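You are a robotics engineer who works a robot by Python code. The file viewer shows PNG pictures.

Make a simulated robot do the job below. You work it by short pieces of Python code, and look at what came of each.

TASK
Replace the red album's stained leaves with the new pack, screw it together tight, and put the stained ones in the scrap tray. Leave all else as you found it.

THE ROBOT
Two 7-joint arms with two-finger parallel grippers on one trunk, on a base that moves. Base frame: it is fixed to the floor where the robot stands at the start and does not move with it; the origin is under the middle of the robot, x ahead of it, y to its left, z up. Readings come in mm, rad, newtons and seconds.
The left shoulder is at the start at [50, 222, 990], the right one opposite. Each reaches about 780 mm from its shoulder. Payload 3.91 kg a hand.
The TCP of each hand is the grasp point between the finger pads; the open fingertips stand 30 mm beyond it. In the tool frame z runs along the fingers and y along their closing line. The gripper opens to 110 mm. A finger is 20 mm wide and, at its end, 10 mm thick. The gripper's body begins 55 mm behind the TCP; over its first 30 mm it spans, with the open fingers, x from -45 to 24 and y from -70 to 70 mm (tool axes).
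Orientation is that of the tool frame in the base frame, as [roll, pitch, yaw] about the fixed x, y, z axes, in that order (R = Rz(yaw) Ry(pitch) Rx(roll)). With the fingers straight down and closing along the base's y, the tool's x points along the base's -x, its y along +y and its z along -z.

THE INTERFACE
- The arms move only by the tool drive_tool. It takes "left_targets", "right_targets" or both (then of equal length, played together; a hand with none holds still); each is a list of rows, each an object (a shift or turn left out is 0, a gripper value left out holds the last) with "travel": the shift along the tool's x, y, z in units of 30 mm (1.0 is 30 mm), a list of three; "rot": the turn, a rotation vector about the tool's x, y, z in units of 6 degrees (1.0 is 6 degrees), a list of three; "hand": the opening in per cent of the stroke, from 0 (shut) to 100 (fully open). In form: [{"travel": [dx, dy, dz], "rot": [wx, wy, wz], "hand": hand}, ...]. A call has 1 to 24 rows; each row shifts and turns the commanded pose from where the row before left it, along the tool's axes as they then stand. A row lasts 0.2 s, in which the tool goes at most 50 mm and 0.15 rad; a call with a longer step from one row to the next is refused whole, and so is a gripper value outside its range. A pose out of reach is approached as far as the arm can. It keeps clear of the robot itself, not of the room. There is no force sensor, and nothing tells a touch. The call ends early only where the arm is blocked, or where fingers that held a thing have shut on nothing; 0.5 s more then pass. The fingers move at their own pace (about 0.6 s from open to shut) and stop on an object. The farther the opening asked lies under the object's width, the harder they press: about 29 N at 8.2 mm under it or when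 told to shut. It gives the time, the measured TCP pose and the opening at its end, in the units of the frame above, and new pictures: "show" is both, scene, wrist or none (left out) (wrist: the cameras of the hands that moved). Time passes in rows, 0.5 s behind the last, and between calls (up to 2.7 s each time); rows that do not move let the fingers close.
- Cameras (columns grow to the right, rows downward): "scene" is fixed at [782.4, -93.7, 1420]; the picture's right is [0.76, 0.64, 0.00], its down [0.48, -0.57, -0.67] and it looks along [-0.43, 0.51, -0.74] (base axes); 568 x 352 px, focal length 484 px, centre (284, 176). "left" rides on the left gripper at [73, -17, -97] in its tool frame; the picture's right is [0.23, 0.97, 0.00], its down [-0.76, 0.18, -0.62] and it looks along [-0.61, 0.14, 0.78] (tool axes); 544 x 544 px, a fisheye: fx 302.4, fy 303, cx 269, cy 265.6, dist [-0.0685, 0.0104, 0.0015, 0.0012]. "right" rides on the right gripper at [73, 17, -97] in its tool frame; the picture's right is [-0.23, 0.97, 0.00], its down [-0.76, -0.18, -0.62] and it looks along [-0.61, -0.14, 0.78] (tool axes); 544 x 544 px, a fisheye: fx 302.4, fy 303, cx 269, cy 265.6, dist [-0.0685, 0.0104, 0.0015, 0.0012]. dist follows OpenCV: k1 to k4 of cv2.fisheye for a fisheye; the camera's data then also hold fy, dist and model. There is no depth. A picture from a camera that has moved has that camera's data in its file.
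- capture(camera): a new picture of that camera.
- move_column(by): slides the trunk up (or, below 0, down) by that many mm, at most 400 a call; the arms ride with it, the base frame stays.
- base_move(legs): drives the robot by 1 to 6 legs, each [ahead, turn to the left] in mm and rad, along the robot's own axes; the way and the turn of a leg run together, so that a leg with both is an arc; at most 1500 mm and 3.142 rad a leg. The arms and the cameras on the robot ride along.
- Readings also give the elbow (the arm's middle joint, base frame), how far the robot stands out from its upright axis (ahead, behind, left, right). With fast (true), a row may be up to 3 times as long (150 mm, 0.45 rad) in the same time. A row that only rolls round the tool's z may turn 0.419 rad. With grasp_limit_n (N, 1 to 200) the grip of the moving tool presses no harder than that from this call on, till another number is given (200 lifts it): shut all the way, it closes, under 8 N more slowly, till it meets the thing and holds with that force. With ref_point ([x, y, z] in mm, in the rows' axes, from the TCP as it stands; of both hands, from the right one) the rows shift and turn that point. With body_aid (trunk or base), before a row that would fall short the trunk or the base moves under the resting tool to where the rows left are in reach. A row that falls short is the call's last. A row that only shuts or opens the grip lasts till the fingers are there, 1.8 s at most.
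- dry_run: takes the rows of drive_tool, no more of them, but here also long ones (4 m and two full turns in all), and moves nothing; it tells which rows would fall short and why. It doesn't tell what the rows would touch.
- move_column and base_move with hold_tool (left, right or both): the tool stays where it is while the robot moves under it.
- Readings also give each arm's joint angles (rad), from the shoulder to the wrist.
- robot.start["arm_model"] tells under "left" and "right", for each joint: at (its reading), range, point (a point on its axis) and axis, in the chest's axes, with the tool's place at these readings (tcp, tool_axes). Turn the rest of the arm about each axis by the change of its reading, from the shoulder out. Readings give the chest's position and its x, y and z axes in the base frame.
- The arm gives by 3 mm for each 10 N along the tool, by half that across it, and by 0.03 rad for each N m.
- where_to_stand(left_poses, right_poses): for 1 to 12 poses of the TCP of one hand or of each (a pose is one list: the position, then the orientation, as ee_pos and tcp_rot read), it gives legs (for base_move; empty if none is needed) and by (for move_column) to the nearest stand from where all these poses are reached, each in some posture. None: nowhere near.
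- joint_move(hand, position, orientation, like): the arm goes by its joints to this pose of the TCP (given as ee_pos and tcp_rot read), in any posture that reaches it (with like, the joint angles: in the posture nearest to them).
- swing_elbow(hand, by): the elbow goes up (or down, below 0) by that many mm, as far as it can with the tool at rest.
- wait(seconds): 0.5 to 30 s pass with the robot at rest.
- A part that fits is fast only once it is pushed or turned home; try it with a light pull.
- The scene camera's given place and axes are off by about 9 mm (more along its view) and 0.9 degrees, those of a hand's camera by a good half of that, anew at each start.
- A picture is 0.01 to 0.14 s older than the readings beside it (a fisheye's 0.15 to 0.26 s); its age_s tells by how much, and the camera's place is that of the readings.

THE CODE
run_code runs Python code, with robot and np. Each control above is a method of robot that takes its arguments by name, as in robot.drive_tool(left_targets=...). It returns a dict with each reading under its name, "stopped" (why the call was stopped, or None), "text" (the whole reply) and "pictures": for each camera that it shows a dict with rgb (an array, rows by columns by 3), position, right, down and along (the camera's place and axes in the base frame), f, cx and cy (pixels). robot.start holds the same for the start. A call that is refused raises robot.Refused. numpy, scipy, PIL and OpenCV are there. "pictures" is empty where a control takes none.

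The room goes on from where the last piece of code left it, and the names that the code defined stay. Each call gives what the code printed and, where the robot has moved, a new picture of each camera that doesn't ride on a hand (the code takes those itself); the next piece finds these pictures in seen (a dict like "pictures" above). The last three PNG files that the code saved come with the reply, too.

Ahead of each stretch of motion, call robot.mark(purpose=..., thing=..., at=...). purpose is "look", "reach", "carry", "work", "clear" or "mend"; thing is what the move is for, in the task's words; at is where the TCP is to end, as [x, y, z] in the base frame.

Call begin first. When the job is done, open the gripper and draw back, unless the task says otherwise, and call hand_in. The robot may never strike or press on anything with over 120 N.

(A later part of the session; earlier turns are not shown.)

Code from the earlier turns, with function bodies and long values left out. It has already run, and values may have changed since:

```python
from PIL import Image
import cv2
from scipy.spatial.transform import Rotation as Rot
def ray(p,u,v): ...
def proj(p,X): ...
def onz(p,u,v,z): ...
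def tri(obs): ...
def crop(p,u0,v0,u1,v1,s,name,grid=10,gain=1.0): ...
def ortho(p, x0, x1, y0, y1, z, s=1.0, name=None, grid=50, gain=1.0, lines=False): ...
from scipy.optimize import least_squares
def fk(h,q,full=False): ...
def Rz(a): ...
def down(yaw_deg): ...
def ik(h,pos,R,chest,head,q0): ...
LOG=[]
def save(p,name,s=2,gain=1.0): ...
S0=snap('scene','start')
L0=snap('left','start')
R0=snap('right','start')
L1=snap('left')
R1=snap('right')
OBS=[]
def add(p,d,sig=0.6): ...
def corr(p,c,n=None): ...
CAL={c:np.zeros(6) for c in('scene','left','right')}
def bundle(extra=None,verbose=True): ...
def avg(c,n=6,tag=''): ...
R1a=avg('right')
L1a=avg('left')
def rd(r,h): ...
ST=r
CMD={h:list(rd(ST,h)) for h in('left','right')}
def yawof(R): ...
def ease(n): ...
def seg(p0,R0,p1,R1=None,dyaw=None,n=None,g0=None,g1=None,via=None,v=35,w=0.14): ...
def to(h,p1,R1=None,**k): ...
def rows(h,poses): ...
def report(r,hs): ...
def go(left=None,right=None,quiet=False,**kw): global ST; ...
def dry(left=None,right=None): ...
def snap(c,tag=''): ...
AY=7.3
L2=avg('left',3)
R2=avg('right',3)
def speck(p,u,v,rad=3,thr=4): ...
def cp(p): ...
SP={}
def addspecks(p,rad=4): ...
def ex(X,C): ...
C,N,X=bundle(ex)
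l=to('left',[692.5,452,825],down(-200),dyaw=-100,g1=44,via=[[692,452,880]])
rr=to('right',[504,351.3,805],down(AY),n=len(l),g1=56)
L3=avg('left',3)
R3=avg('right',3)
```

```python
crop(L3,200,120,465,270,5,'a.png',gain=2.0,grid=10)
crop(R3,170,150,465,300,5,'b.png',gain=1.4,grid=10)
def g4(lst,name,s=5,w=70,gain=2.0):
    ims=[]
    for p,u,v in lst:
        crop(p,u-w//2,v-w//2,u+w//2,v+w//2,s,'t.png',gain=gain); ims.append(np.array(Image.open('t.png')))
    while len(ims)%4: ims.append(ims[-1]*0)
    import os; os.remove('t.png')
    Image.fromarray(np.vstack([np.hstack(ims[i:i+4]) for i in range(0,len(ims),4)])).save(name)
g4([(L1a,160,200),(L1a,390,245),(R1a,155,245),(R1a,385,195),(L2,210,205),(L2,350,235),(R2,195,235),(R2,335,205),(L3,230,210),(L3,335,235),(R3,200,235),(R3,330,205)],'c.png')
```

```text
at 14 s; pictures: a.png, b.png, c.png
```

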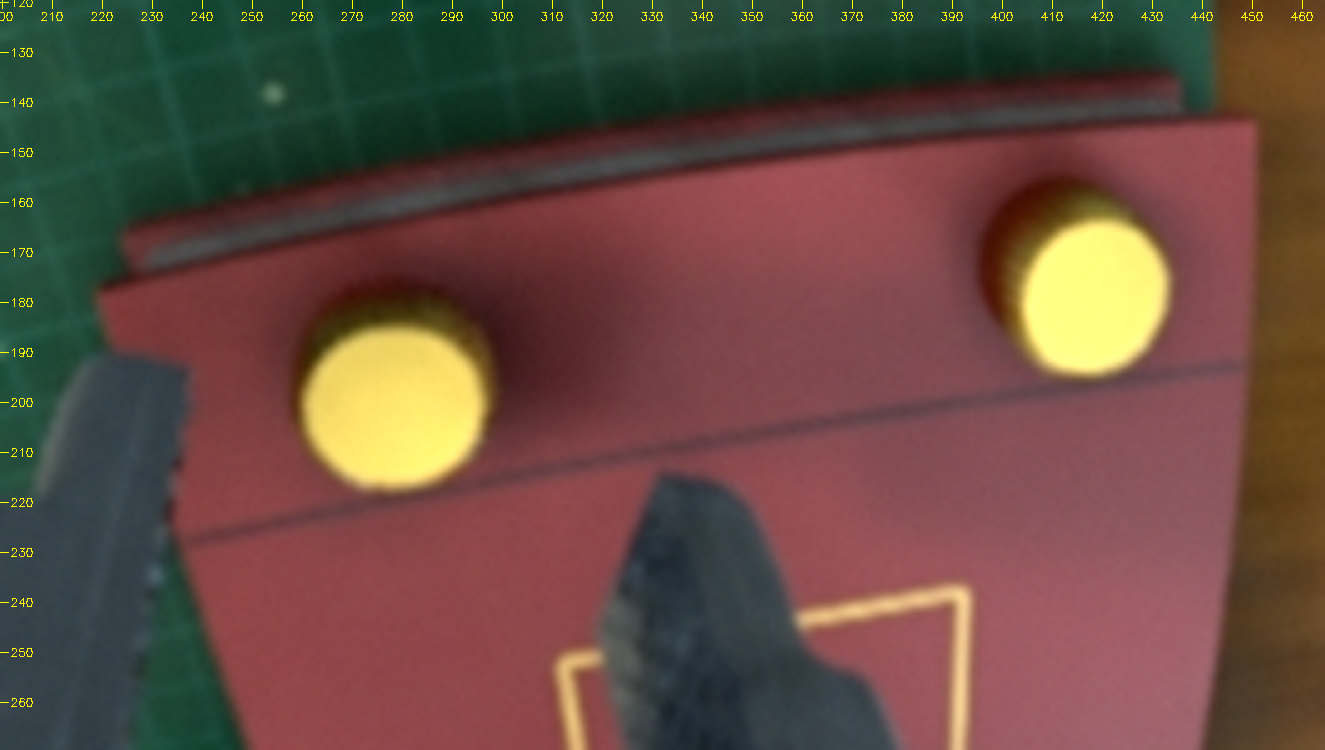

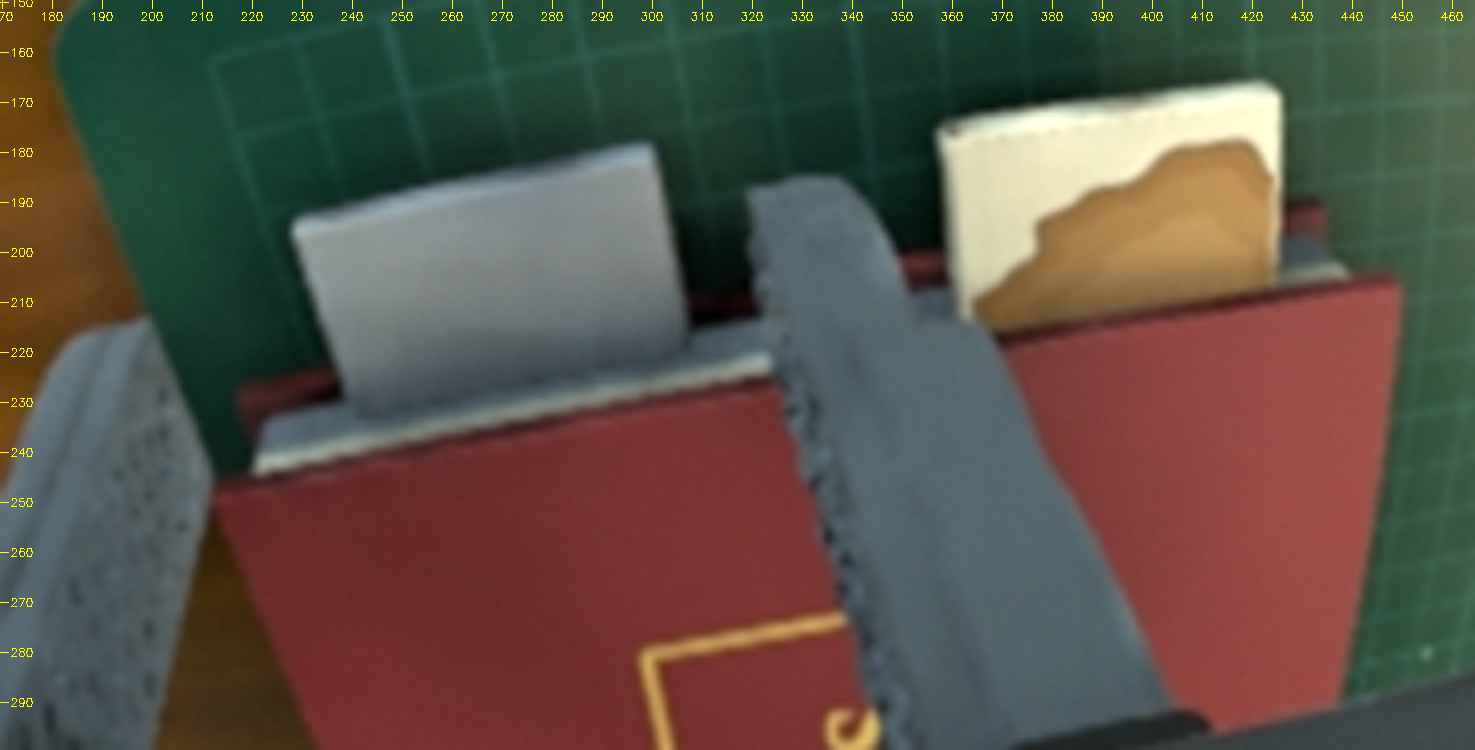

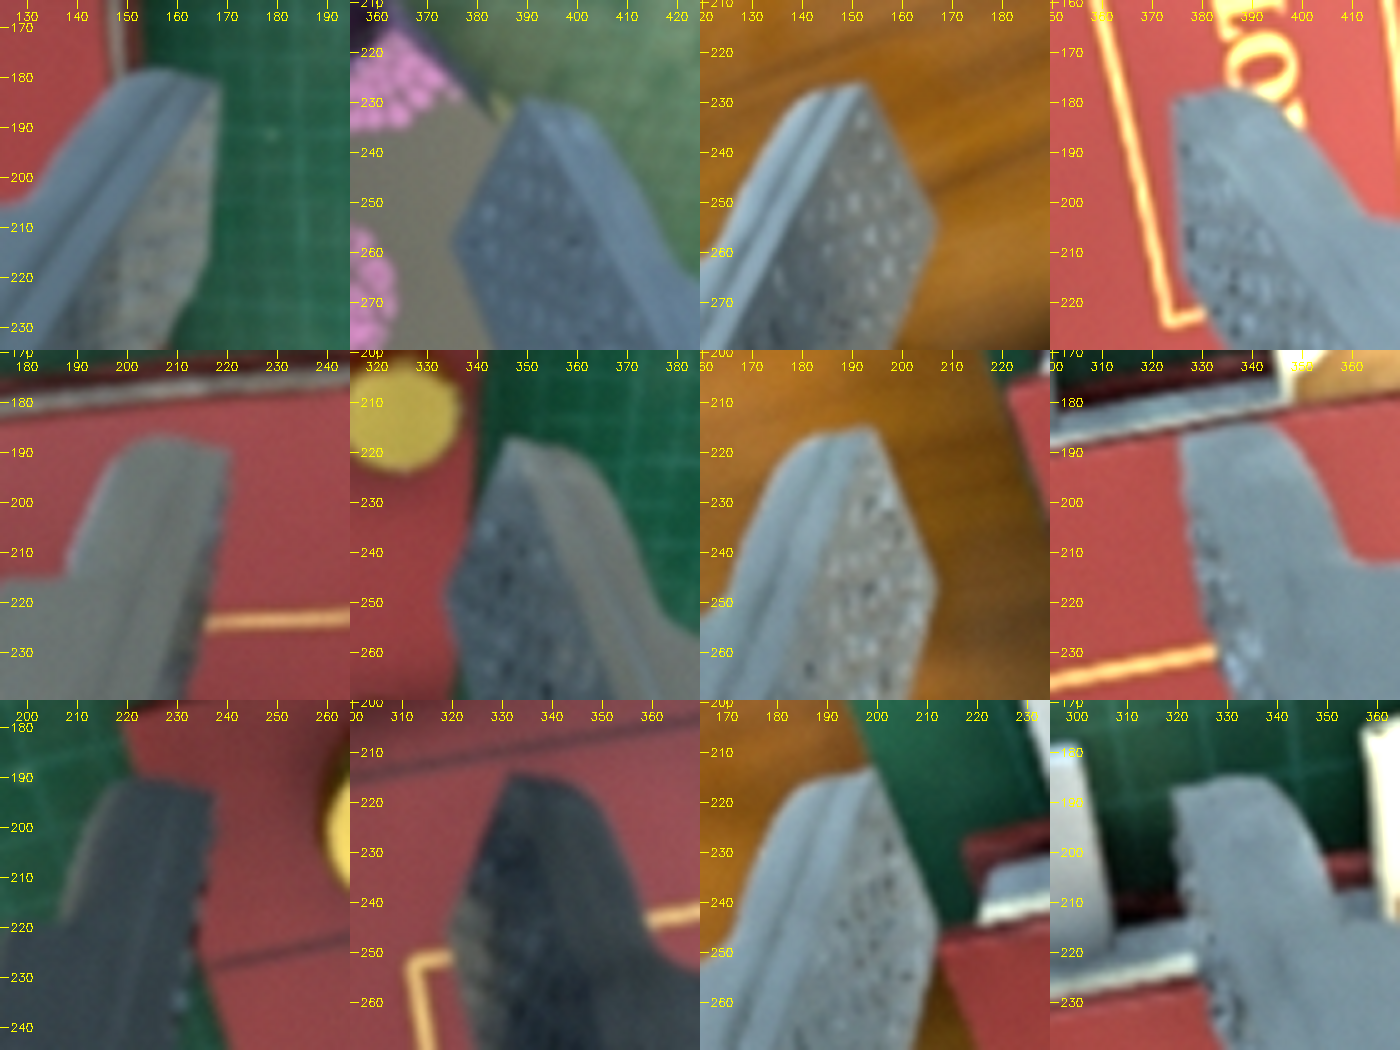

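```python
def orth(M):
    U,_,Vt=np.linalg.svd(M);return U@Vt
MNT={'left':(np.array([72.6,-16.9,-97.]),orth(np.array([[0.227,0.974,0],[-0.7616,0.1775,-0.6232],[-0.607,0.1415,0.782]]).T)),
     'right':(np.array([72.6,16.9,-97.]),orth(np.array([[-0.227,0.974,0],[-0.7616,-0.1775,-0.6232],[-0.607,-0.1415,0.782]]).T))}
def toolpose_cam(p):
    t,M=MNT[p['cam']]; R=orth(np.array([p['right'],p['down'],p['along']]).T)@M.T
    return p['position']-R@t,R
def toolcam(h,c=None):
    t,M=MNT[h]; q={k:L0[k] for k in('f','fy','cx','cy','dist','model')}; q['position']=t;q['right'],q['down'],q['along']=M.T
    return corr(q,CAL[h] if c is None else c)
FT={'left':[(110,-1,1,169,181),(110,-1,-1,166.5,216),(110,1,1,389.5,228.3),(110,1,-1,374.5,258),(59.4,-1,1,221,189.5),(59.4,1,1,346,216.5),(59.4,1,-1,333.3,248.5),(43.3,-1,1,237.5,193.3),(43.3,1,1,331.5,213.7),(43.3,1,-1,319,246)],
    'right':[(110,-1,1,152.5,225.5),(110,-1,-1,167.5,255),(110,1,1,373.7,179),(110,1,-1,376,213.5),(62.3,-1,1,194.7,214.5),(62.3,-1,-1,207.5,246.5),(62.3,1,1,325.3,186.5),(56.2,-1,1,200,213),(56.2,-1,-1,212.7,245),(56.2,1,1,319,187.3)]}
def ftres(C,zt=30.,hw=10.):
    r=[]
    for h in FT:
        F=np.array(FT[h]); Pt=np.stack([F[:,2]*hw,F[:,1]*F[:,0]/2,np.full(len(F),zt)],-1)
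        r.append((proj(toolcam(h,C[h]),Pt)-F[:,3:]).ravel())
    return np.concatenate(r)
add(L3,dict(cfl=(218.7,178),cfr=(451,144),s2=(278.5,201.2),s1=(418.7,179),gfl=(312,252),gfr=(392.3,238)),0.4)
add(L3,dict(nh=(533.8,166.5)))
add(R3,dict(cnr=(212,248.5),cnl=(450,206.7),gnr=(298.8,281),gtr=(228,196),gtl=(300.3,180.7),str=(357.5,178.5),stl=(426,169.3)),0.5)
for k,(u,v) in enumerate([(254.4,138.2),(346.8,94),(265.5,21.5)]): SP['m1%d'%k]=onz(cp(L3),u,v,741.2)
ex0=ex
C,N,X=bundle(ex0,False);CAL.update(C)
for n in SP:
    if n in X: SP[n]=X[n]
for k,(u,v) in enumerate([(254.4,138.2),(346.8,94),(265.5,21.5)]): SP['m1%d'%k]=onz(cp(L3),u,v,X['m0'][2])
for p in(S0,L1,R1,L2,R2,L3,R3): print(p['i'],addspecks(p,4))
C,N,X=bundle(ex0);CAL.update(C)
print('finger resid without',ftres(C).reshape(2,-1,2).mean(1), X['s2'],X['m0'])
ex1=lambda X,C: np.r_[ex0(X,C),ftres(C)/0.8]
C,N,X=bundle(ex1);CAL.update(C)
print('finger resid with',np.round(ftres(C),1))
for n,x in X.items(): print(n,x)
print(np.linalg.norm(X['cnr']-X['cnl']),np.linalg.norm(X['cfr']-X['cfl']),np.linalg.norm(X['cnr']-X['cfr']),np.linalg.norm(X['cnl']-X['cfl']),np.linalg.norm(X['s1']-X['s2']))
for p in(L2,L3,R2,R3):
    pf,Rf=fk(p['cam'],p['q']); A=orth(p['chest'][1].T); pc,Rc=p['cmd']
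    for nm,(a,b) in dict(cam=toolpose_cam(p),meas=p['meas'],fk=(p['chest'][0]+A@pf,A@Rf)).items():
        print(p['i'],nm,np.round(a-pc,1),np.round(1000*Rot.from_matrix(b@Rc.T).as_rotvec(),1))
```

```text
0 {'m0': [-0.1, -0.1], 'm3': [0.0, 0.1], 'm4': [0.1, 0.1], 'm5': [-0.0, 0.1], 'm6': [0.0, 0.0], 'm7': [0.1, -0.1], 'm11': [0.1, 0.2], 'm12': [-0.1, 0.1]}
4 {'m0': [-0.5, -0.0], 'm1': [-0.2, 0.1], 'm2': [-0.2, -0.0], 'm3': [0.2, -0.1], 'm4': [0.3, -0.1], 'm6': [0.5, -0.0]}
5 {'m0': [0.1, 0.2], 'm1': [0.0, 0.1], 'm2': [0.0, 0.0], 'm3': [-0.0, -0.2], 'm4': [0.0, -0.1], 'm5': [0.0, -0.2]}
9 {'m0': [-0.1, -0.1], 'm1': [-0.0, -0.1], 'm2': [0.0, -0.2], 'm3': [0.1, 0.2], 'm4': [0.0, 0.2], 'm5': [0.1, 0.0], 'm6': [-0.1, 0.2], 'm7': [-0.0, 0.0], 'm9': [-0.1, -1.7], 'm12': [0.1, 0.4]}
10 {'m0': [0.0, -0.0], 'm1': [0.1, -0.1], 'm2': [-0.1, -0.0], 'm3': [0.1, 0.0]}
12 {'m2': [-1.4, 0.3], 'm3': [-1.2, -0.3], 'm4': [-0.8, -0.2], 'm5': [-1.1, -0.0], 'm6': [-0.1, -0.2], 'm7': [-0.6, 0.3], 'm8': [-3.1, -0.1], 'm9': [-3.2, 0.8], 'm10': [-0.1, 0.0], 'm11': [-0.2, -0.3], 'm12': [-0.1, 0.0]}
13 {'m0': [0.7, -1.0], 'm1': [0.7, -1.0], 'm2': [0.8, -0.6], 'm3': [0.7, -0.7]}
0 scene rms 0.45 [] None
1 left rms 0.79 [] [ 0.117 -0.641 -0.136 -0.202  0.138 -0.78 ]
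2 right rms 1.04 [] [-0.284  0.352 -0.064 -0.031  0.376  0.25 ]
5 right rms 0.55 [] [ 0.117 -0.615  0.747  0.096 -0.433  0.754]
4 left rms 0.83 [('m6', [-2.1, -0.0])] [ 0.636  0.541 -0.221  0.848 -0.749 -5.16 ]
9 left rms 0.51 [] [-0.709  0.637  0.261  0.259  0.926  2.602]
10 right rms 0.48 [] [-0.356 -0.262 -0.367 -0.182  0.343  0.155]
12 left rms 0.46 [] [-0.028 -0.66   0.116 -0.467 -0.25   1.87 ]
13 right rms 0.79 [('stl', [-0.4, -2.3])] [ 0.428  0.634 -0.221  0.146 -0.576 -1.305]
{'scene': array([ 3.919,  5.622,  3.074, 20.459, 16.645,  1.083]), 'left': array([-6.28 ,  0.185, -0.579, -3.464,  9.38 , -9.409]), 'right': array([  1.506,  -0.611,  -2.977, -11.3  ,   1.22 ,   2.026])}
finger resid without [[-1.731  1.11 ]
 [ 3.248  3.783]] [692.981 452.417 776.872] [538.307 503.927 741.416]
0 scene rms 0.46 [] None
1 left rms 0.79 [] [ 0.792 -0.159  0.151  0.106 -0.434 -0.526]
2 right rms 1.15 [('gtr', [2.1, 2.0])] [-0.469  0.953  0.132  0.312  0.423  0.716]
5 right rms 0.53 [] [-1.238 -0.03   0.141 -0.139  0.25   0.611]
4 left rms 0.83 [('m6', [-2.0, -0.2])] [ 0.907 -0.715 -0.938  0.007 -0.284 -4.111]
9 left rms 0.6 [] [ 0.226  2.248 -0.247  0.748  0.421  4.745]
10 right rms 0.49 [] [-1.394 -0.653 -0.164 -0.199  0.51  -0.094]
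12 left rms 0.46 [] [ 2.335 -1.359  0.514 -0.246 -0.574  3.283]
13 right rms 0.89 [('str', [0.8, -2.2]), ('stl', [-0.3, -2.7])] [-0.701  0.344  0.425  0.206 -0.47  -1.539]
{'scene': array([ 6.357,  8.618, 14.381, 20.337, 17.755, -0.773]), 'left': array([-6.824, -0.054,  4.821, -2.943,  9.132, -8.577]), 'right': array([ 2.227,  0.777,  3.772, -7.575,  5.909,  1.561])}
finger resid with [ 0.1 -1.4 -0.4  0.7  0.1  0.8 -0.5  1.3  1.6 -0.7  0.2  0.4 -1.3  1.2
  2.6 -1.1 -0.6 -0.8 -1.6  0.5  0.5 -0.3  0.5  0.6 -0.2 -0.3 -0.4  1.6
  0.  -0.5  0.7  0.3 -1.1 -0.1  0.5 -0.5  1.   0.7 -1.3  0.3]
cfl [705.915 484.177 763.629]
cfr [723.028 345.565 763.731]
cnl [507.033 459.012 763.689]
cnr [524.361 319.947 763.668]
gfl [650.109 434.216 763.787]
gfr [656.82  380.311 763.859]
gnl [546.02  421.009 763.754]
gnr [553.057 366.785 763.768]
gtl [494.911 371.676 749.093]
gtr [499.813 331.898 749.48 ]
m0 [540.362 503.272 739.466]
m1 [546.853 504.093 739.443]
m11 [746.003 406.381 739.438]
m12 [794.805 449.178 739.449]
m2 [591.397 502.878 739.435]
m3 [623.712 562.665 739.421]
m4 [689.205 569.931 739.437]
m5 [709.143 529.363 739.44 ]
m6 [791.654 521.827 739.436]
m7 [772.867 529.713 739.456]
m9 [690.645 503.6   739.463]
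nh [713.92  247.303 756.924]
s1 [703.216 372.921 774.445]
s2 [693.18  452.528 774.448]
stl [485.957 441.733 756.843]
str [491.152 400.948 757.931]
140.14061017840726 139.66453178211447 200.3118136889636 200.46748181697657 80.23691415288202
9 cam [-0.6 -0.3  0.7] [0.5 3.8 2. ]
9 meas [2.5 1.4 0.7] [0.4 2.6 3.7]
9 fk [ 0.5 -0.1  1. ] [-0.5  4.   1.9]
12 cam [-1.9  1.4 -0.7] [1.1 0.5 3.6]
12 meas [0.6 1.1 0.9] [-0.2  1.1  4.1]
12 fk [-0.4  0.2  0.9] [ 0.6 -0.6  2.7]
10 cam [ 0.1  1.  -1. ] [ 0.2 -0.9 -2.7]
10 meas [ 0.6  1.1 -1.2] [-1.7  0.8 -2.8]
10 fk [-0.1 -0.2 -0. ] [-0.9  0.5 -3. ]
13 cam [-1.2 -0.7 -2. ] [-0.3  0.9 -1.6]
13 meas [ 0.1  0.5 -1. ] [-1.7  0.8 -2.8]
13 fk [-0.6 -0.3 -0.3] [-0.4 -0.5 -2.3]
at 14 s; pictures: none, as the robot has not moved
```

```python
CH=[np.array([167.5,249.6,990.5]),Rz(-0.0048)]
def tool_fk(h,q,ch=None):
    ch=ch or CH; pf,Rf=fk(h,q); return ch[0]+ch[1]@pf, orth(ch[1]@Rf)
def setpose(p,q,ch=None):
    T,R=tool_fk(p['cam'],q,ch); t,M=MNT[p['cam']]
    p.setdefault('given',toolpose_cam(p))
    p['tool']=(T,R); p['position']=T+R@t; p['right'],p['down'],p['along']=(R@M).T
setpose(L0,robot.start['left_joint angles'],[np.array([0,0,990.5]),np.eye(3)])
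setpose(R0,robot.start['right_joint angles'],[np.array([0,0,990.5]),np.eye(3)])
for p in(L1,L1a): setpose(p,[2.094,1.356,-1.536,2.007,1.927,-2.011,0.735])
for p in(R1,R1a): setpose(p,[1.653,0.075,-1.326,1.504,-1.503,1.824,-1.693])
for p in(L2,L3,R2,R3): setpose(p,p['q'])
_snap2=snap
def snap(c,tag=''):
    p=_snap2(c,tag)
    if c!='scene': setpose(p,p['q'])
    return p
import inspect
def bundle(extra=None,verbose=True):
    names=sorted({o[1] for o in OBS}); names=[n for n in names if len({o[0]['i'] for o in OBS if o[1]==n})>1]
    obs=[o for o in OBS if o[1] in names]
    pics=sorted({o[0]['i'] for o in obs if o[0]['cam']!='scene'})
    X0=np.array([tri([(corr(o[0],CAL[o[0]['cam']]),o[2],o[3]) for o in obs if o[1]==n])[0] for n in names])
    cams=['scene','left','right']; byp={}
    for o in obs: byp.setdefault(o[0]['i'],[]).append(o)
    def unpack(x):
        return {c:x[6*i:6*i+6] for i,c in enumerate(cams)},{pi:x[18+6*i:24+6*i] for i,pi in enumerate(pics)},dict(zip(names,x[18+6*len(pics):].reshape(-1,3)))
    def f(x):
        C,N,X=unpack(x); r=[]
        for pi,os in byp.items():
            p=LOG[pi]; q=corr(p,C[p['cam']],N.get(pi))
            r.append(((proj(q,[X[o[1]] for o in os])-np.array([[o[2],o[3]] for o in os]))/np.array([[o[4]] for o in os])).ravel())
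        r.append(C['scene']/np.array([7,7,12,12,12,12]))
        for c in('left','right'): r.append(C[c]/np.array([3.5,3.5,5,7,7,7]))
        for pi in pics: r.append(N[pi]/(np.array([2.5,2.5,.8,1.5,1.5,5]) if pi<3 else np.array([.6,.6,.6,2,2,4])))
        if extra: r.append(extra(X,C))
        return np.concatenate(r)
    s=least_squares(f,np.r_[np.concatenate([CAL[c] for c in cams]),np.zeros(6*len(pics)),X0.ravel()],loss='soft_l1',f_scale=2)
    C,N,X=unpack(s.x)
    if verbose:
        k=0
        for pi,os in byp.items():
            e=s.fun[k:k+2*len(os)].reshape(-1,2);k+=2*len(os)
            print(pi,LOG[pi]['cam'],'rms',round(float(np.sqrt((e**2).mean())),2),[(o[1],np.round(ee,1).tolist()) for o,ee in zip(os,e) if np.abs(ee).max()>2.5],N.get(pi))
        print(C)
    return C,N,X
def ex2(X,C):
    d=lambda a,b: np.linalg.norm(X[a]-X[b])
    return np.r_[ex1(X,C),np.array([d('cnr','cnl')-140,d('cfr','cfl')-140,d('cnr','cfr')-200,d('cnl','cfl')-200,d('s1','s2')-80,d('cnr','cfl')-d('cnl','cfr')])/0.4]
C,N,X=bundle(ex2);CAL.update(C)
print('finger resid with',np.round(ftres(C),1))
for n,x in X.items(): print(n,x)
for n in SP:
    if n in X: SP[n]=X[n]
def truetool(p):
    q=cp(p); tc=toolcam(p['cam']); Mw=np.array([q['right'],q['down'],q['along']]).T; Mt=np.array([tc['right'],tc['down'],tc['along']]).T
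    R=Mw@Mt.T; return q['position']-R@tc['position'],R
for p in(L2,L3,R2,R3):
    T,R=truetool(p); print(p['cam'],'true-cmd',T-p['cmd'][0],np.round(1000*Rot.from_matrix(R@p['cmd'][1].T).as_rotvec(),1))
print('screw dia',np.linalg.norm(onz(cp(L3),259,197,771)-onz(cp(L3),298.3,197,771)))
```

```text
0 scene rms 0.44 [] None
1 left rms 0.66 [] [ 1.012  0.51  -0.264  0.179  0.325 -3.268]
2 right rms 1.01 [] [-0.003  3.333  0.048 -0.     0.269  1.336]
5 right rms 0.52 [] [-0.197 -0.152 -0.176 -0.901  0.567  0.697]
4 left rms 0.66 [] [ 0.733 -0.667 -0.29  -1.6   -1.406 -3.815]
9 left rms 0.5 [] [-0.313  0.782 -0.093  1.556  0.717 10.76 ]
10 right rms 0.47 [] [-0.442  0.214  0.037  1.087  0.623 -0.614]
12 left rms 0.43 [] [ 1.137 -0.284  0.282 -0.685 -0.773 11.282]
13 right rms 0.8 [] [-0.767 -0.062  0.444 -0.079 -0.453 -2.859]
{'scene': array([ 7.466,  8.835, 14.309, 20.459, 17.048, -0.866]), 'left': array([-6.406,  0.027,  4.667, -2.176,  5.262, -4.429]), 'right': array([  2.629,   0.385,   3.933, -10.239,   3.271,   1.377])}
finger resid with [ 0.2 -0.7 -0.1  1.2  0.3  0.4 -0.2  0.9  1.5 -0.3  0.2  0.2 -1.1  1.
  2.5 -0.8 -0.6 -0.9 -1.4  0.4  0.4 -0.3  0.5  0.6 -0.  -0.4 -0.2  1.6
 -0.1 -0.5  0.6  0.3 -1.1 -0.2  0.4 -0.5  0.9  0.6 -1.3  0.2]
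cfl [706.297 483.579 764.476]
cfr [723.696 344.934 764.556]
cnl [507.834 458.617 764.552]
cnr [525.154 319.763 764.488]
gfl [650.759 433.602 764.633]
gfr [657.49  379.813 764.709]
gnl [546.834 420.526 764.607]
gnr [553.768 366.504 764.621]
gtl [495.678 371.477 749.972]
gtr [500.517 331.725 750.292]
m0 [541.225 502.571 740.452]
m1 [547.71  503.397 740.427]
m11 [746.554 405.914 740.428]
m12 [795.209 448.746 740.432]
m2 [592.2   502.108 740.415]
m3 [624.45  561.68  740.418]
m4 [689.715 569.031 740.439]
m5 [709.625 528.636 740.434]
m6 [791.933 521.219 740.431]
m7 [773.191 529.116 740.447]
m9 [691.183 502.908 740.452]
nh [714.603 246.845 757.86 ]
s1 [703.842 372.529 775.419]
s2 [693.741 451.938 775.421]
stl [486.823 441.319 757.853]
str [491.952 400.7   758.875]
left true-cmd [0.796 1.103 0.653] [ 1.2  4.7 13. ]
left true-cmd [ 0.727 -0.8    0.362] [-0.1 -1.3 14.3]
right true-cmd [-0.657  0.168 -0.255] [ 0.3  1.2 -3.3]
right true-cmd [-1.421 -0.471 -0.617] [-0.5 -0.9 -4.9]
screw dia 21.248036676843796
at 14 s; pictures: none, as the robot has not moved
```

```python
def hold(h,g=None,n=1): return [(CMD[h][0].copy(),CMD[h][1].copy(),g)]*n
def then(ps,g=None,n=1): return ps+[(ps[-1][0],ps[-1][1],g)]*n
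S2c=np.array([693.3,452.4,796.2])
l=then(then(to('left',S2c,n=4)),0)
rr=then(then(to('right',[508.8,353.1,774.2],via=[[508.8,353.1,800]],n=4)),0)
go(l,rr)
L4=avg('left',2);R4=avg('right',2)
save(L4,'left.png',gain=1.5);save(R4,'right.png',gain=1.2)
```

```text
left pos [692.7 452.3 796.4] err [-0.6 -0.1  0.2] rot err(mrad) [-2. -3.  6.] yaw 160.3 grip 20.8 q [1.583, 0.653, -1.6, 1.401, 1.583, -1.548, -2.731]
right pos [507.5 352.2 773.3] err [-1.3 -0.9 -0.9] rot err(mrad) [-3.  1. -1.] yaw 7.3 grip 39.3 q [1.494, -0.065, -1.588, 1.593, -1.646, 1.56, -1.616]
t 16.0 stopped None chest [167.5, 249.5, 991.3]
at 16 s; pictures: scene, left.png, right.png
```

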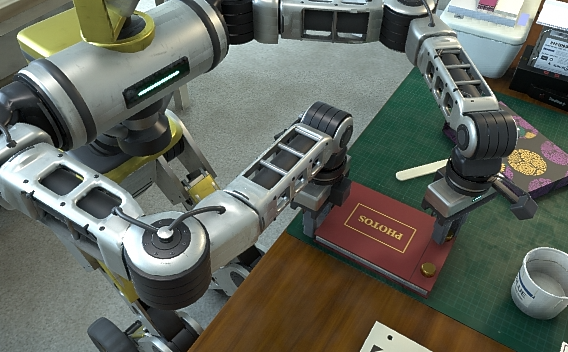

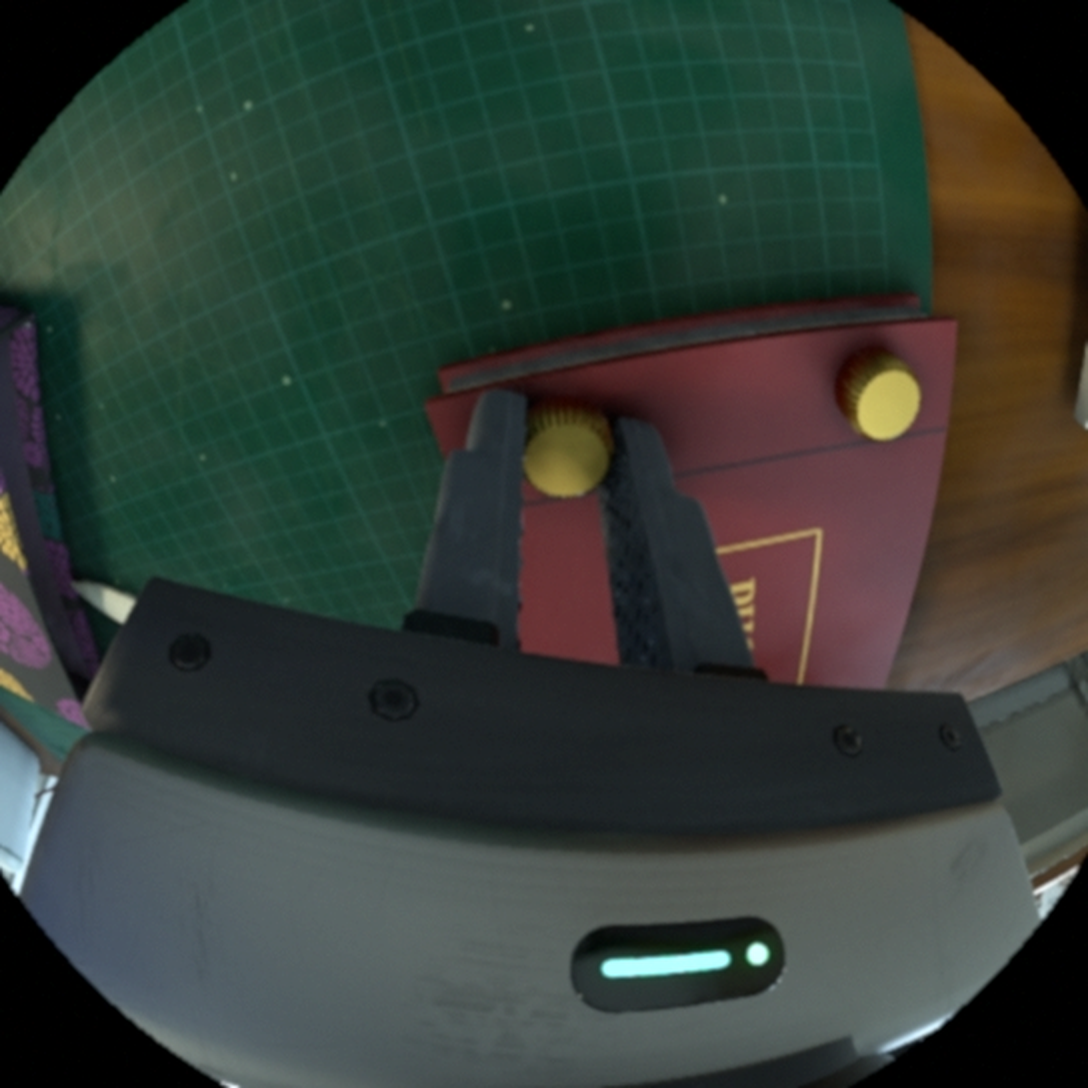

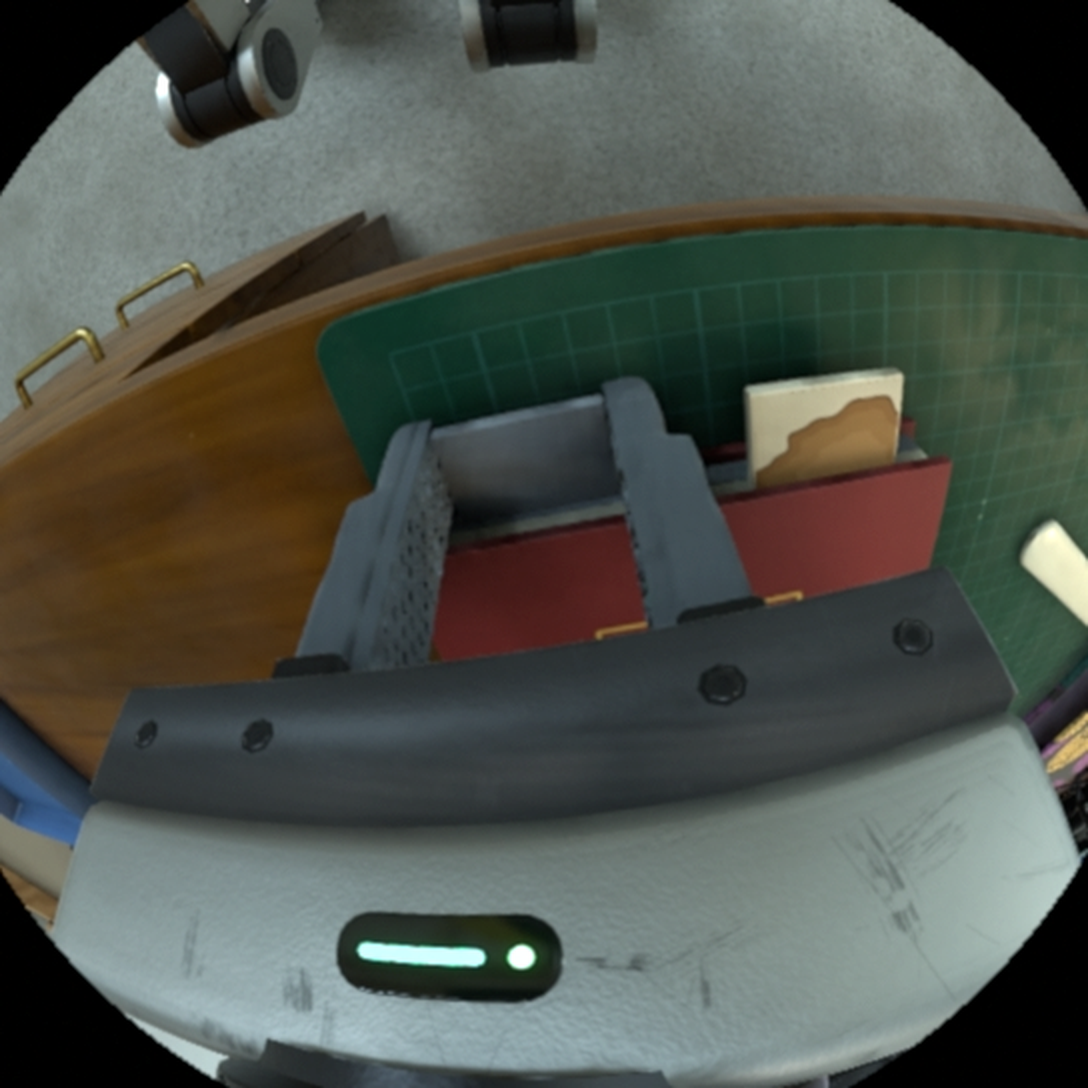

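```python
def edgefit_circle(cam,rgb,c0,r,z,a0,a1,chan,n=40,w=4,sign=-1,fit_r=False):
    # fit a horizontal circle (in cam's frame of reference) to colour edges; chan: function rgb->scalar, falling outward
    G=cv2.GaussianBlur(chan(rgb.astype(np.float32)),(0,0),0.6); c=np.array(c0,float); A=np.radians(np.linspace(a0,a1,n))
    for it in range(3):
        pts=[]
        for a in A:
            d=np.array([np.cos(a),np.sin(a)]); ts=np.arange(-w,w,0.1)/(1 if it==0 else 2)
            uv=proj(cam,np.c_[c+np.outer(r+ts,d),np.full(len(ts),z)]).astype(np.float32)
            g=cv2.remap(G,uv[None,:,0],uv[None,:,1],cv2.INTER_CUBIC)[0]; dg=sign*np.gradient(cv2.GaussianBlur(g[None],(0,0),2)[0])
            pts.append(c+d*(r+ts[dg.argmax()]))
        pts=np.array(pts)
        s=least_squares(lambda x:np.linalg.norm(pts-x[:2],axis=1)-(x[2] if fit_r else r),np.r_[c,r],loss='cauchy',f_scale=0.2); c=s.x[:2]
        if fit_r: r=s.x[2]
    return c,r,np.median(np.abs(s.fun))
green=lambda a:a[...,1]
print('top face L3',edgefit_circle(cp(L3),L3['rgb'],X['s2'][:2],10,775.4,0,350,green,fit_r=True),edgefit_circle(cp(L3),L3['rgb'],X['s1'][:2],10,775.4,0,350,green,fit_r=True))
TL=toolcam('left');TR=toolcam('right')
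print('in tool',edgefit_circle(TL,L4['rgb'],[0,0],10,21.1,120,240,green))
def roll(h,deg,dz=0,step=23.5):
    n=int(np.ceil(abs(deg)/step))+1
    v=np.ones(n);v[0]=v[-1]=0.5; ts=np.cumsum(v)/v.sum()
    p,R=CMD[h]
    return [(p+np.array([0,0,dz*t]),Rz(np.radians(deg*t))@R,None) for t in ts]
robot.mark(purpose='work',thing="red album's left screw",at=list(S2c))
try:
    go(roll('left',325,1.2))
except robot.Refused as e:
    print('refused',e); go(roll('left',325,1.2),fast=True)
L5=avg('left',2);R5=avg('right',1)
print('in tool',edgefit_circle(TL,L5['rgb'],[0,0],10,21.1,120,240,green))
save(L5,'left.png',gain=1.5)
g4([(L4,283,220),(L5,283,220)],'a.png',s=6,w=90)
```

```text
top face L3 (array([693.604, 451.893]), np.float64(9.650209739104113), np.float64(0.14062912077437595)) (array([703.677, 372.207]), np.float64(9.603182562185536), np.float64(0.11844122545970848))
in tool (array([0.785, 0.322]), 10, np.float64(0.2279504938959791))
left pos [692.5 453.  797.9] err [-0.8  0.6  0.5] rot err(mrad) [ 3. -0.  2.] yaw 125.1 grip 20.7 q [1.604, 0.648, -1.632, 1.391, 1.604, -1.538, 2.934]
t 19.4 stopped None chest [167.5, 249.6, 991.2]
in tool (array([0.596, 0.4  ]), 10, np.float64(0.19347486740004083))
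at 19 s; pictures: scene, left.png
```

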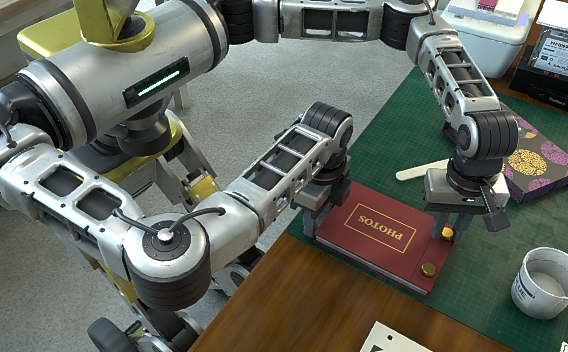

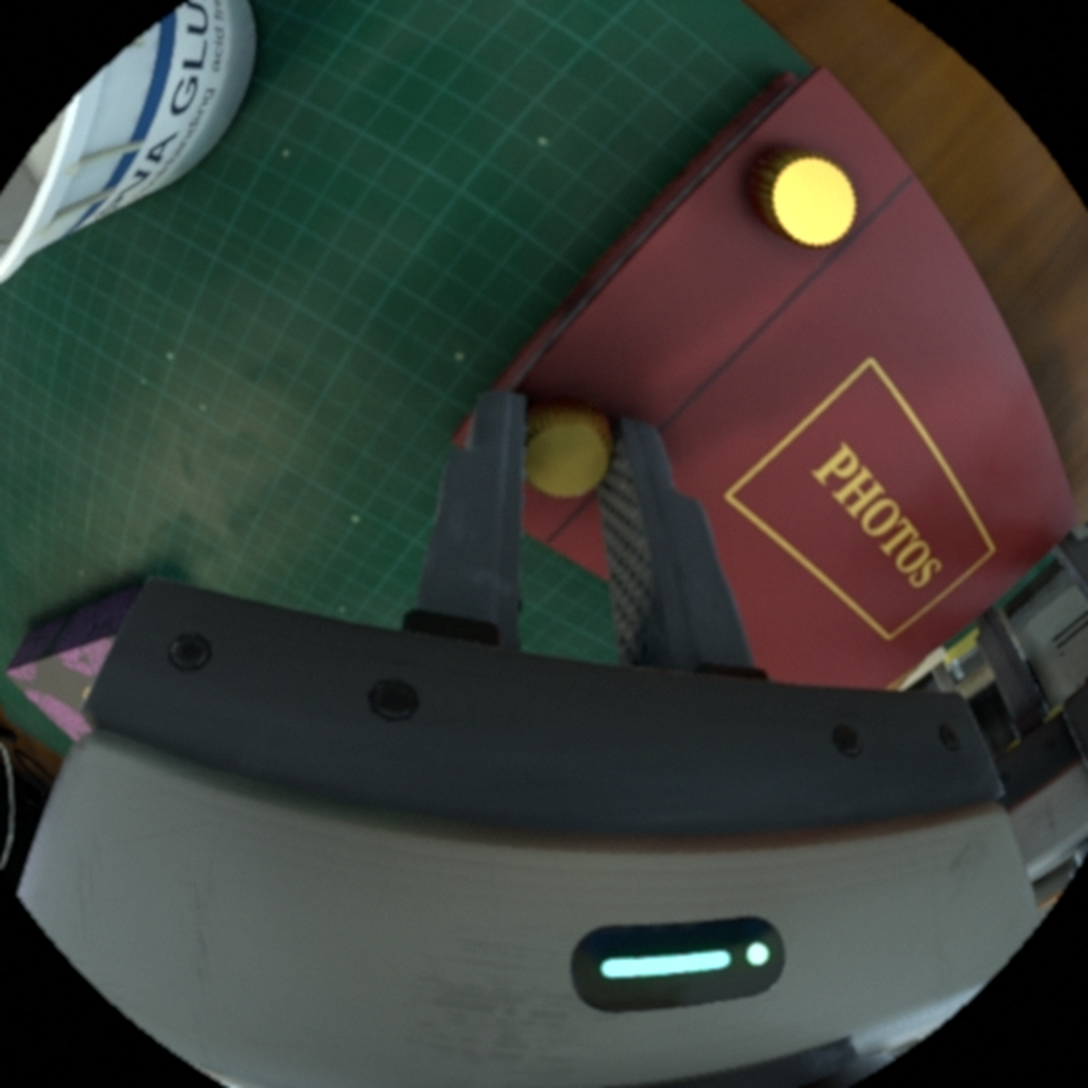

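```python
def cropa(p,u0,v0,u1,v1,s,grid=10,gain=1.0):
    a=np.pad(p['rgb'],((200,200),(200,200),(0,0)))[v0+200:v1+200,u0+200:u1+200].astype(np.float32)*gain
    a=np.ascontiguousarray(np.clip(cv2.resize(a,None,fx=s,fy=s,interpolation=cv2.INTER_CUBIC),0,255).astype(np.uint8))
    if grid:
        for u in range(-(-u0//grid)*grid,u1,grid):
            x=int((u-u0+.5)*s); cv2.line(a,(x,0),(x,8),(255,255,0),1); cv2.putText(a,str(u),(x-12,20),0,0.38,(255,255,0),1)
        for v in range(-(-v0//grid)*grid,v1,grid):
            y=int((v-v0+.5)*s); cv2.line(a,(0,y),(8,y),(255,255,0),1); cv2.putText(a,str(v),(10,y+4),0,0.38,(255,255,0),1)
    return a
def g4(lst,name,s=5,w=70,gain=2.0,nc=4):
    ims=[cropa(p,int(u)-w//2,int(v)-w//2,int(u)+w//2,int(v)+w//2,s,gain=gain) for p,u,v in lst]; nc=min(nc,len(ims))
    while len(ims)%nc: ims.append(ims[-1]*0)
    Image.fromarray(np.vstack([np.hstack(ims[i:i+nc]) for i in range(0,len(ims),nc)])).save(name)
def localize(p,rad=5,verbose=True):
    n=np.zeros(6); sig=np.array([1,1,.7,3,3,10.])
    for it in range(2):
        q=corr(p,CAL[p['cam']],n); got=[]
        for k,x in SP.items():
            if k=='m8': continue
            u,v=proj(q,x)[0]; s=speck(p,u,v,rad if it==0 else 2)
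            if s: got.append((x,s))
        if not got: break
        Xs=np.array([g[0] for g in got]);U=np.array([g[1] for g in got])
        s=least_squares(lambda n:np.r_[((proj(corr(p,CAL[p['cam']],n),Xs)-U)/0.3).ravel(),n/sig],n,loss='soft_l1'); n=s.x
    N[p['i']]=n; T,R=truetool(p)
    if verbose: print(p['cam'],p['i'],'specks',len(got),'res',np.round(np.median(np.abs(s.fun[:-6]))*.3,2) if got else None,'true',T.round(2),'true-cmd',(T-p['cmd'][0]).round(2),np.round(1000*Rot.from_matrix(R@p['cmd'][1].T).as_rotvec(),1))
    return cp(p)
SP['m10']=onz(cp(L3),*speck(L3,254.4,138.2),740.43)
MATZ=740.43
# cover frame: origin between the holes on the top face, x toward the spine
cn=['cnr','cnl','cfr','cfl']
ax=(X['cfr']+X['cfl']-X['cnr']-X['cnl']); AY=np.degrees(np.arctan2(ax[1],ax[0])); RA=Rz(np.radians(AY)); OA=(X['s1']+X['s2'])/2; OA[2]=764.55
print(AY,OA,{n:(RA.T@(X[n]-OA)).round(1).tolist() for n in X if n[0]!='m'})
def samp(G,uv):
    uv=uv.astype(np.float32); return cv2.remap(G,uv[...,0],uv[...,1],cv2.INTER_CUBIC)
def linepts(a,b,n,m=0.06):
    a=np.array(a,float);b=np.array(b,float); t=np.linspace(m,1-m,n)[:,None]; return a+(b-a)*t,np.tile((b-a)/np.linalg.norm(b-a),(n,1))
GX0,GX1,GY=-149.6,-45.3,27.2
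def cover_model():
    M=[]
    g=[(GX0,-GY,0),(GX1,-GY,0),(GX1,GY,0),(GX0,GY,0)]
    for i in range(4): M.append(linepts(g[i],g[(i+1)%4],16 if i%2==0 else 10)+('gold',))
    M.append(linepts((-16,-70,0),(-16,70,0),24,0.02)+('dark',))
    return M
def findpts(cam,rgb,Pw,Dw,kind,w):
    a=rgb.astype(np.float32); uv=proj(cam,Pw); t=proj(cam,Pw+Dw*0.5)-uv; t/=np.linalg.norm(t,axis=1)[:,None]; nrm=np.c_[t[:,1],-t[:,0]]
    ts=np.arange(-w-4,w+4.01,0.1); Q=uv[:,None]+ts[None,:,None]*nrm[:,None]
    sm=lambda g,s:cv2.GaussianBlur(g,(int(s*6)|1,1),s,sigmaY=0.01)
    if kind in('gold','dark'):
        g=samp(a[...,1] if kind=='gold' else -a[...,0],Q); sc=sm(g,7)-sm(g,25)
        red=samp(a[...,0]/(a[...,1]+3),Q); ok=(red[:,0]>1.25)&(red[:,-1]>1.25); thr=4 if kind=='gold' else 1.5
    else:
        fn,sg,thr=kind; g=samp(fn(a),Q); sc=np.gradient(sm(g,6),axis=1)*10; sc=np.abs(sc) if sg==0 else sg*sc; ok=np.ones(len(uv),bool)
    sc=sc[:,40:-40]; j=sc.argmax(1); ok&=(sc.max(1)>thr)&(j>1)&(j<sc.shape[1]-2)&(uv[:,0]>5)&(uv[:,1]>5)&(uv[:,0]<rgb.shape[1]-5)&(uv[:,1]<rgb.shape[0]-5)
    return uv+ts[40:-40][j][:,None]*nrm,nrm,ok
def fitpose(views,model,O,R,sig=(5,5,5,30,30,30),ws=(6,3,1.5,1.5),verbose=True):
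    x=np.zeros(6); sig=np.array(sig,float)
    pose=lambda x:(O+x[:3],Rot.from_rotvec(x[3:]/1000).as_matrix()@R)
    for w in ws:
        o,Rr_=pose(x); D=[]
        for vw in views:
            cam,mod=(vw if isinstance(vw,tuple) else (vw,model))
            for Pm,Dm,kind in mod:
                U,nrm,ok=findpts(cam,cam['rgb'],o+Pm@Rr_.T,Dm@Rr_.T,kind,w)
                if ok.any(): D.append((cam,Pm[ok],U[ok],nrm[ok]))
        def f(x):
            o,Rr_=pose(x); return np.concatenate([((proj(c,o+Pm@Rr_.T)-U)*nrm).sum(1)/0.3 for c,Pm,U,nrm in D]+[x/sig])
        s=least_squares(f,x,loss='soft_l1' if w>2 else 'cauchy'); x=s.x
    o,Rr_=pose(x); sd=np.sqrt(np.diag(np.linalg.inv(s.jac.T@s.jac+1e-6*np.eye(6))))
    if verbose: print('  fit n',len(s.fun)-6,'med px %.2f'%(np.median(np.abs(s.fun[:-6]))*.3),'O',o.round(2),'rpy',Rot.from_matrix(Rr_).as_euler('xyz',degrees=True).round(2),'sd',sd.round(1))
    return o,Rr_
CM=cover_model()
for p in(L2,L3): fitpose([cp(p)],CM,OA,RA,sig=(5,5,5,3,3,30))
for p in(L4,L5): fitpose([localize(p)],CM,OA,RA,sig=(5,5,5,3,3,30))
go(to('left',CMD['left'][0]+[0,0,3],n=2))
L6=avg('left',2); fitpose([localize(L6)],CM,OA,RA,sig=(5,5,5,10,10,30))
print('in tool',edgefit_circle(TL,L6['rgb'],[0,0],10,21.1,120,240,green))
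g4([(L4,283,220),(L5,283,220),(L6,283,220)],'a.png',s=5,w=90)
```

```text
7.197118627146514 [698.792 412.234 764.55 ] {'cfl': [16.4, 69.8, -0.1], 'cfr': [16.3, -69.9, 0.0], 'cnl': [-183.6, 69.9, 0.0], 'cnr': [-183.9, -70.0, -0.1], 'gfl': [-45.0, 27.2, 0.1], 'gfr': [-45.0, -27.0, 0.2], 'gnl': [-149.7, 27.3, 0.1], 'gnr': [-149.6, -27.2, 0.1], 'gtl': [-206.6, -15.0, -14.6], 'gtr': [-206.8, -55.0, -14.3], 'nh': [-5.0, -166.1, -6.7], 's1': [0.0, -40.0, 10.9], 's2': [-0.0, 40.0, 10.9], 'stl': [-206.7, 55.4, -6.7], 'str': [-206.7, 14.5, -5.7]}
  fit n 53 med px 0.11 O [699.37 404.9  753.69] rpy [-3.33  0.4   6.85] sd [ 0.2  0.8  1.1 10.2  2.9  2.2]
  fit n 38 med px 0.02 O [697.45 412.19 764.26] rpy [ 0.02 -0.01  7.23] sd [0.2 0.2 0.4 2.7 3.  1.7]
left 15 specks 8 res 0.08 true [693.31 452.   796.43] true-cmd [ 0.01 -0.4   0.23] [-1.4 -3.6  5. ]
  fit n 32 med px 0.05 O [693.89 408.85 758.76] rpy [ 0.03 -0.03  7.08] sd [0.5 0.4 0.7 2.7 3.  2.3]
left 17 specks 0 res None true [693.08 453.75 797.95] true-cmd [-0.22  1.35  0.55] [2.2 2.  5.9]
  fit n 60 med px 0.02 O [699.56 413.76 765.23] rpy [ 0.02 -0.25 11.13] sd [0.2 0.1 0.3 2.3 1.8 1.2]
left pos [694.1 452.2 799.5] err [ 0.8 -0.2 -0.9] rot err(mrad) [ 5. -1.  2.] yaw 125.1 grip 20.7 q [1.606, 0.648, -1.63, 1.396, 1.602, -1.539, 2.934]
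t 20.3 stopped None chest [167.8, 249.6, 991.1]
left 19 specks 7 res 0.05 true [694.03 451.59 797.54] true-cmd [ 0.73 -0.81 -2.86] [ 1.7 -0.8 -0.4]
  fit n 58 med px 0.04 O [697.83 411.22 765.  ] rpy [-0.05 -0.52  7.01] sd [0.2 0.1 0.3 3.  1.8 1.3]
in tool (array([0.53 , 0.141]), 10, np.float64(0.1732477331758533))
at 20 s; pictures: scene, a.png
```

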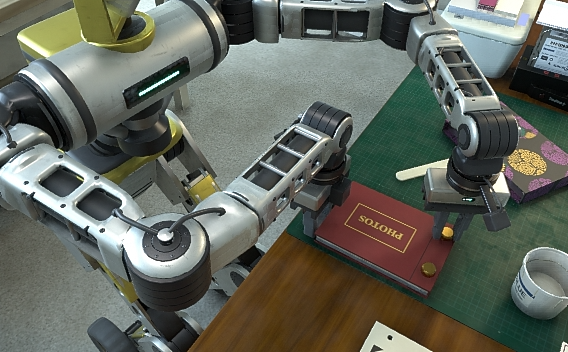

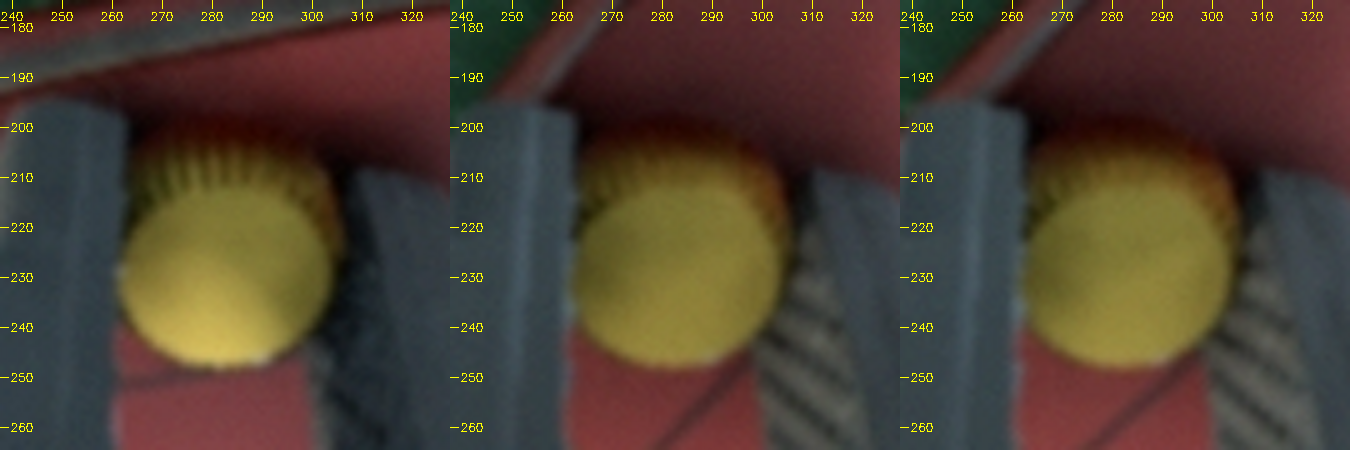

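```python
for (u,v) in[(240,227.3),(300,213.8),(380,201),(440,193.5)]: print(RA.T@(onz(cp(L3),u,v,764.55)-OA))
def cover_model():
    M=[]
    g=[(GX0,-GY,0),(GX1,-GY,0),(GX1,GY,0),(GX0,GY,0)]
    for i in range(4): M.append(linepts(g[i],g[(i+1)%4],16 if i%2==0 else 10)+('gold',))
    M.append(linepts((HX,-70,0),(HX,70,0),24,0.02)+('dark',))
    return M
HX=-17.5;GX1=-45.1;CM=cover_model()
L7=snap('left');print(L7['age_s'],L6['age_s'],np.abs(L7['rgb'].astype(int)-L6['rgb']).mean(),L7['given'][0],L7['tool'][0])
for p in(L4,L6,L7): fitpose([localize(p)],CM,OA,RA,sig=(5,5,5,10,10,30),ws=(3,2,1.5))
for p in(L2,L3): fitpose([cp(p)],CM,OA,RA,sig=(5,5,5,3,3,30),ws=(2,1.5))
```

```text
[-17.294  66.804   0.   ]
[-16.175  30.217   0.   ]
[-16.598 -18.992   0.   ]
[-17.121 -62.064   0.   ]
0.24 0.24 0.9548460928489043 [693.16  453.229 799.961] [692.861 452.701 799.449]
left 15 specks 8 res 0.08 true [693.31 452.   796.43] true-cmd [ 0.01 -0.4   0.23] [-1.4 -3.6  5. ]
  fit n 29 med px 0.01 O [700.09 413.   766.2 ] rpy [ 0.1  -0.02  7.07] sd [0.7 0.7 1.2 5.9 8.9 4.4]
left 19 specks 7 res 0.05 true [694.03 451.59 797.54] true-cmd [ 0.73 -0.81 -2.86] [ 1.7 -0.8 -0.4]
  fit n 68 med px 0.10 O [698.98 411.44 764.38] rpy [-0.14 -0.02  7.06] sd [0.2 0.1 0.3 2.9 1.7 1.3]
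left 20 specks 7 res 0.06 true [694.02 451.62 797.55] true-cmd [ 0.72 -0.78 -2.85] [ 1.4 -0.8 -0.7]
  fit n 68 med px 0.05 O [698.98 411.47 764.47] rpy [-0.17 -0.03  7.04] sd [0.2 0.1 0.3 2.9 1.7 1.3]
  fit n 54 med px 0.12 O [698.64 413.08 765.85] rpy [ 0.1  -0.03  7.16] sd [0.1 0.4 0.6 4.4 2.8 1.6]
  fit n 43 med px 0.09 O [698.99 412.39 764.37] rpy [0.02 0.06 7.22] sd [0.2 0.2 0.4 2.6 3.5 1.7]
at 20 s; pictures: none, as the robot has not moved
```

```python
def settle(t=0.5):
    global ST
    ST=robot.wait(seconds=t); return ST
settle(); report(ST,['left','right'])
L7=avg('left',2)
fitpose([localize(L7)],CM,OA,RA,sig=(5,5,5,10,10,30),ws=(4,2,1.5))
print('in tool',edgefit_circle(TL,L7['rgb'],[0,0],10,21.1,120,240,green))
g4([(L4,283,220),(L6,283,220),(L7,283,220)],'a.png',s=5,w=90)
```

```text
left pos [694.2 452.4 799.3] err [ 0.9  0.  -1.1] rot err(mrad) [5. 0. 2.] yaw 125.1 grip 20.7 q [1.606, 0.648, -1.63, 1.395, 1.602, -1.539, 2.932]
right pos [507.8 352.4 773.4] err [-1.  -0.7 -0.8] rot err(mrad) [ 1. -4. -5.] yaw 7.0 grip 39.3 q [1.487, -0.061, -1.58, 1.597, -1.658, 1.567, -1.613]
t 20.8 stopped None chest [167.8, 249.6, 991.2]
left 21 specks 7 res 0.08 true [694.19 451.96 798.49] true-cmd [ 0.89 -0.44 -1.91] [ 1.9 -1.1 -0.5]
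  fit n 69 med px 0.03 O [699.18 411.82 765.28] rpy [-0.02 -0.11  7.1 ] sd [0.2 0.1 0.3 3.  1.7 1.3]
in tool (array([0.524, 0.084]), 10, np.float64(0.17441191196188122))
at 21 s; pictures: scene, a.png
```

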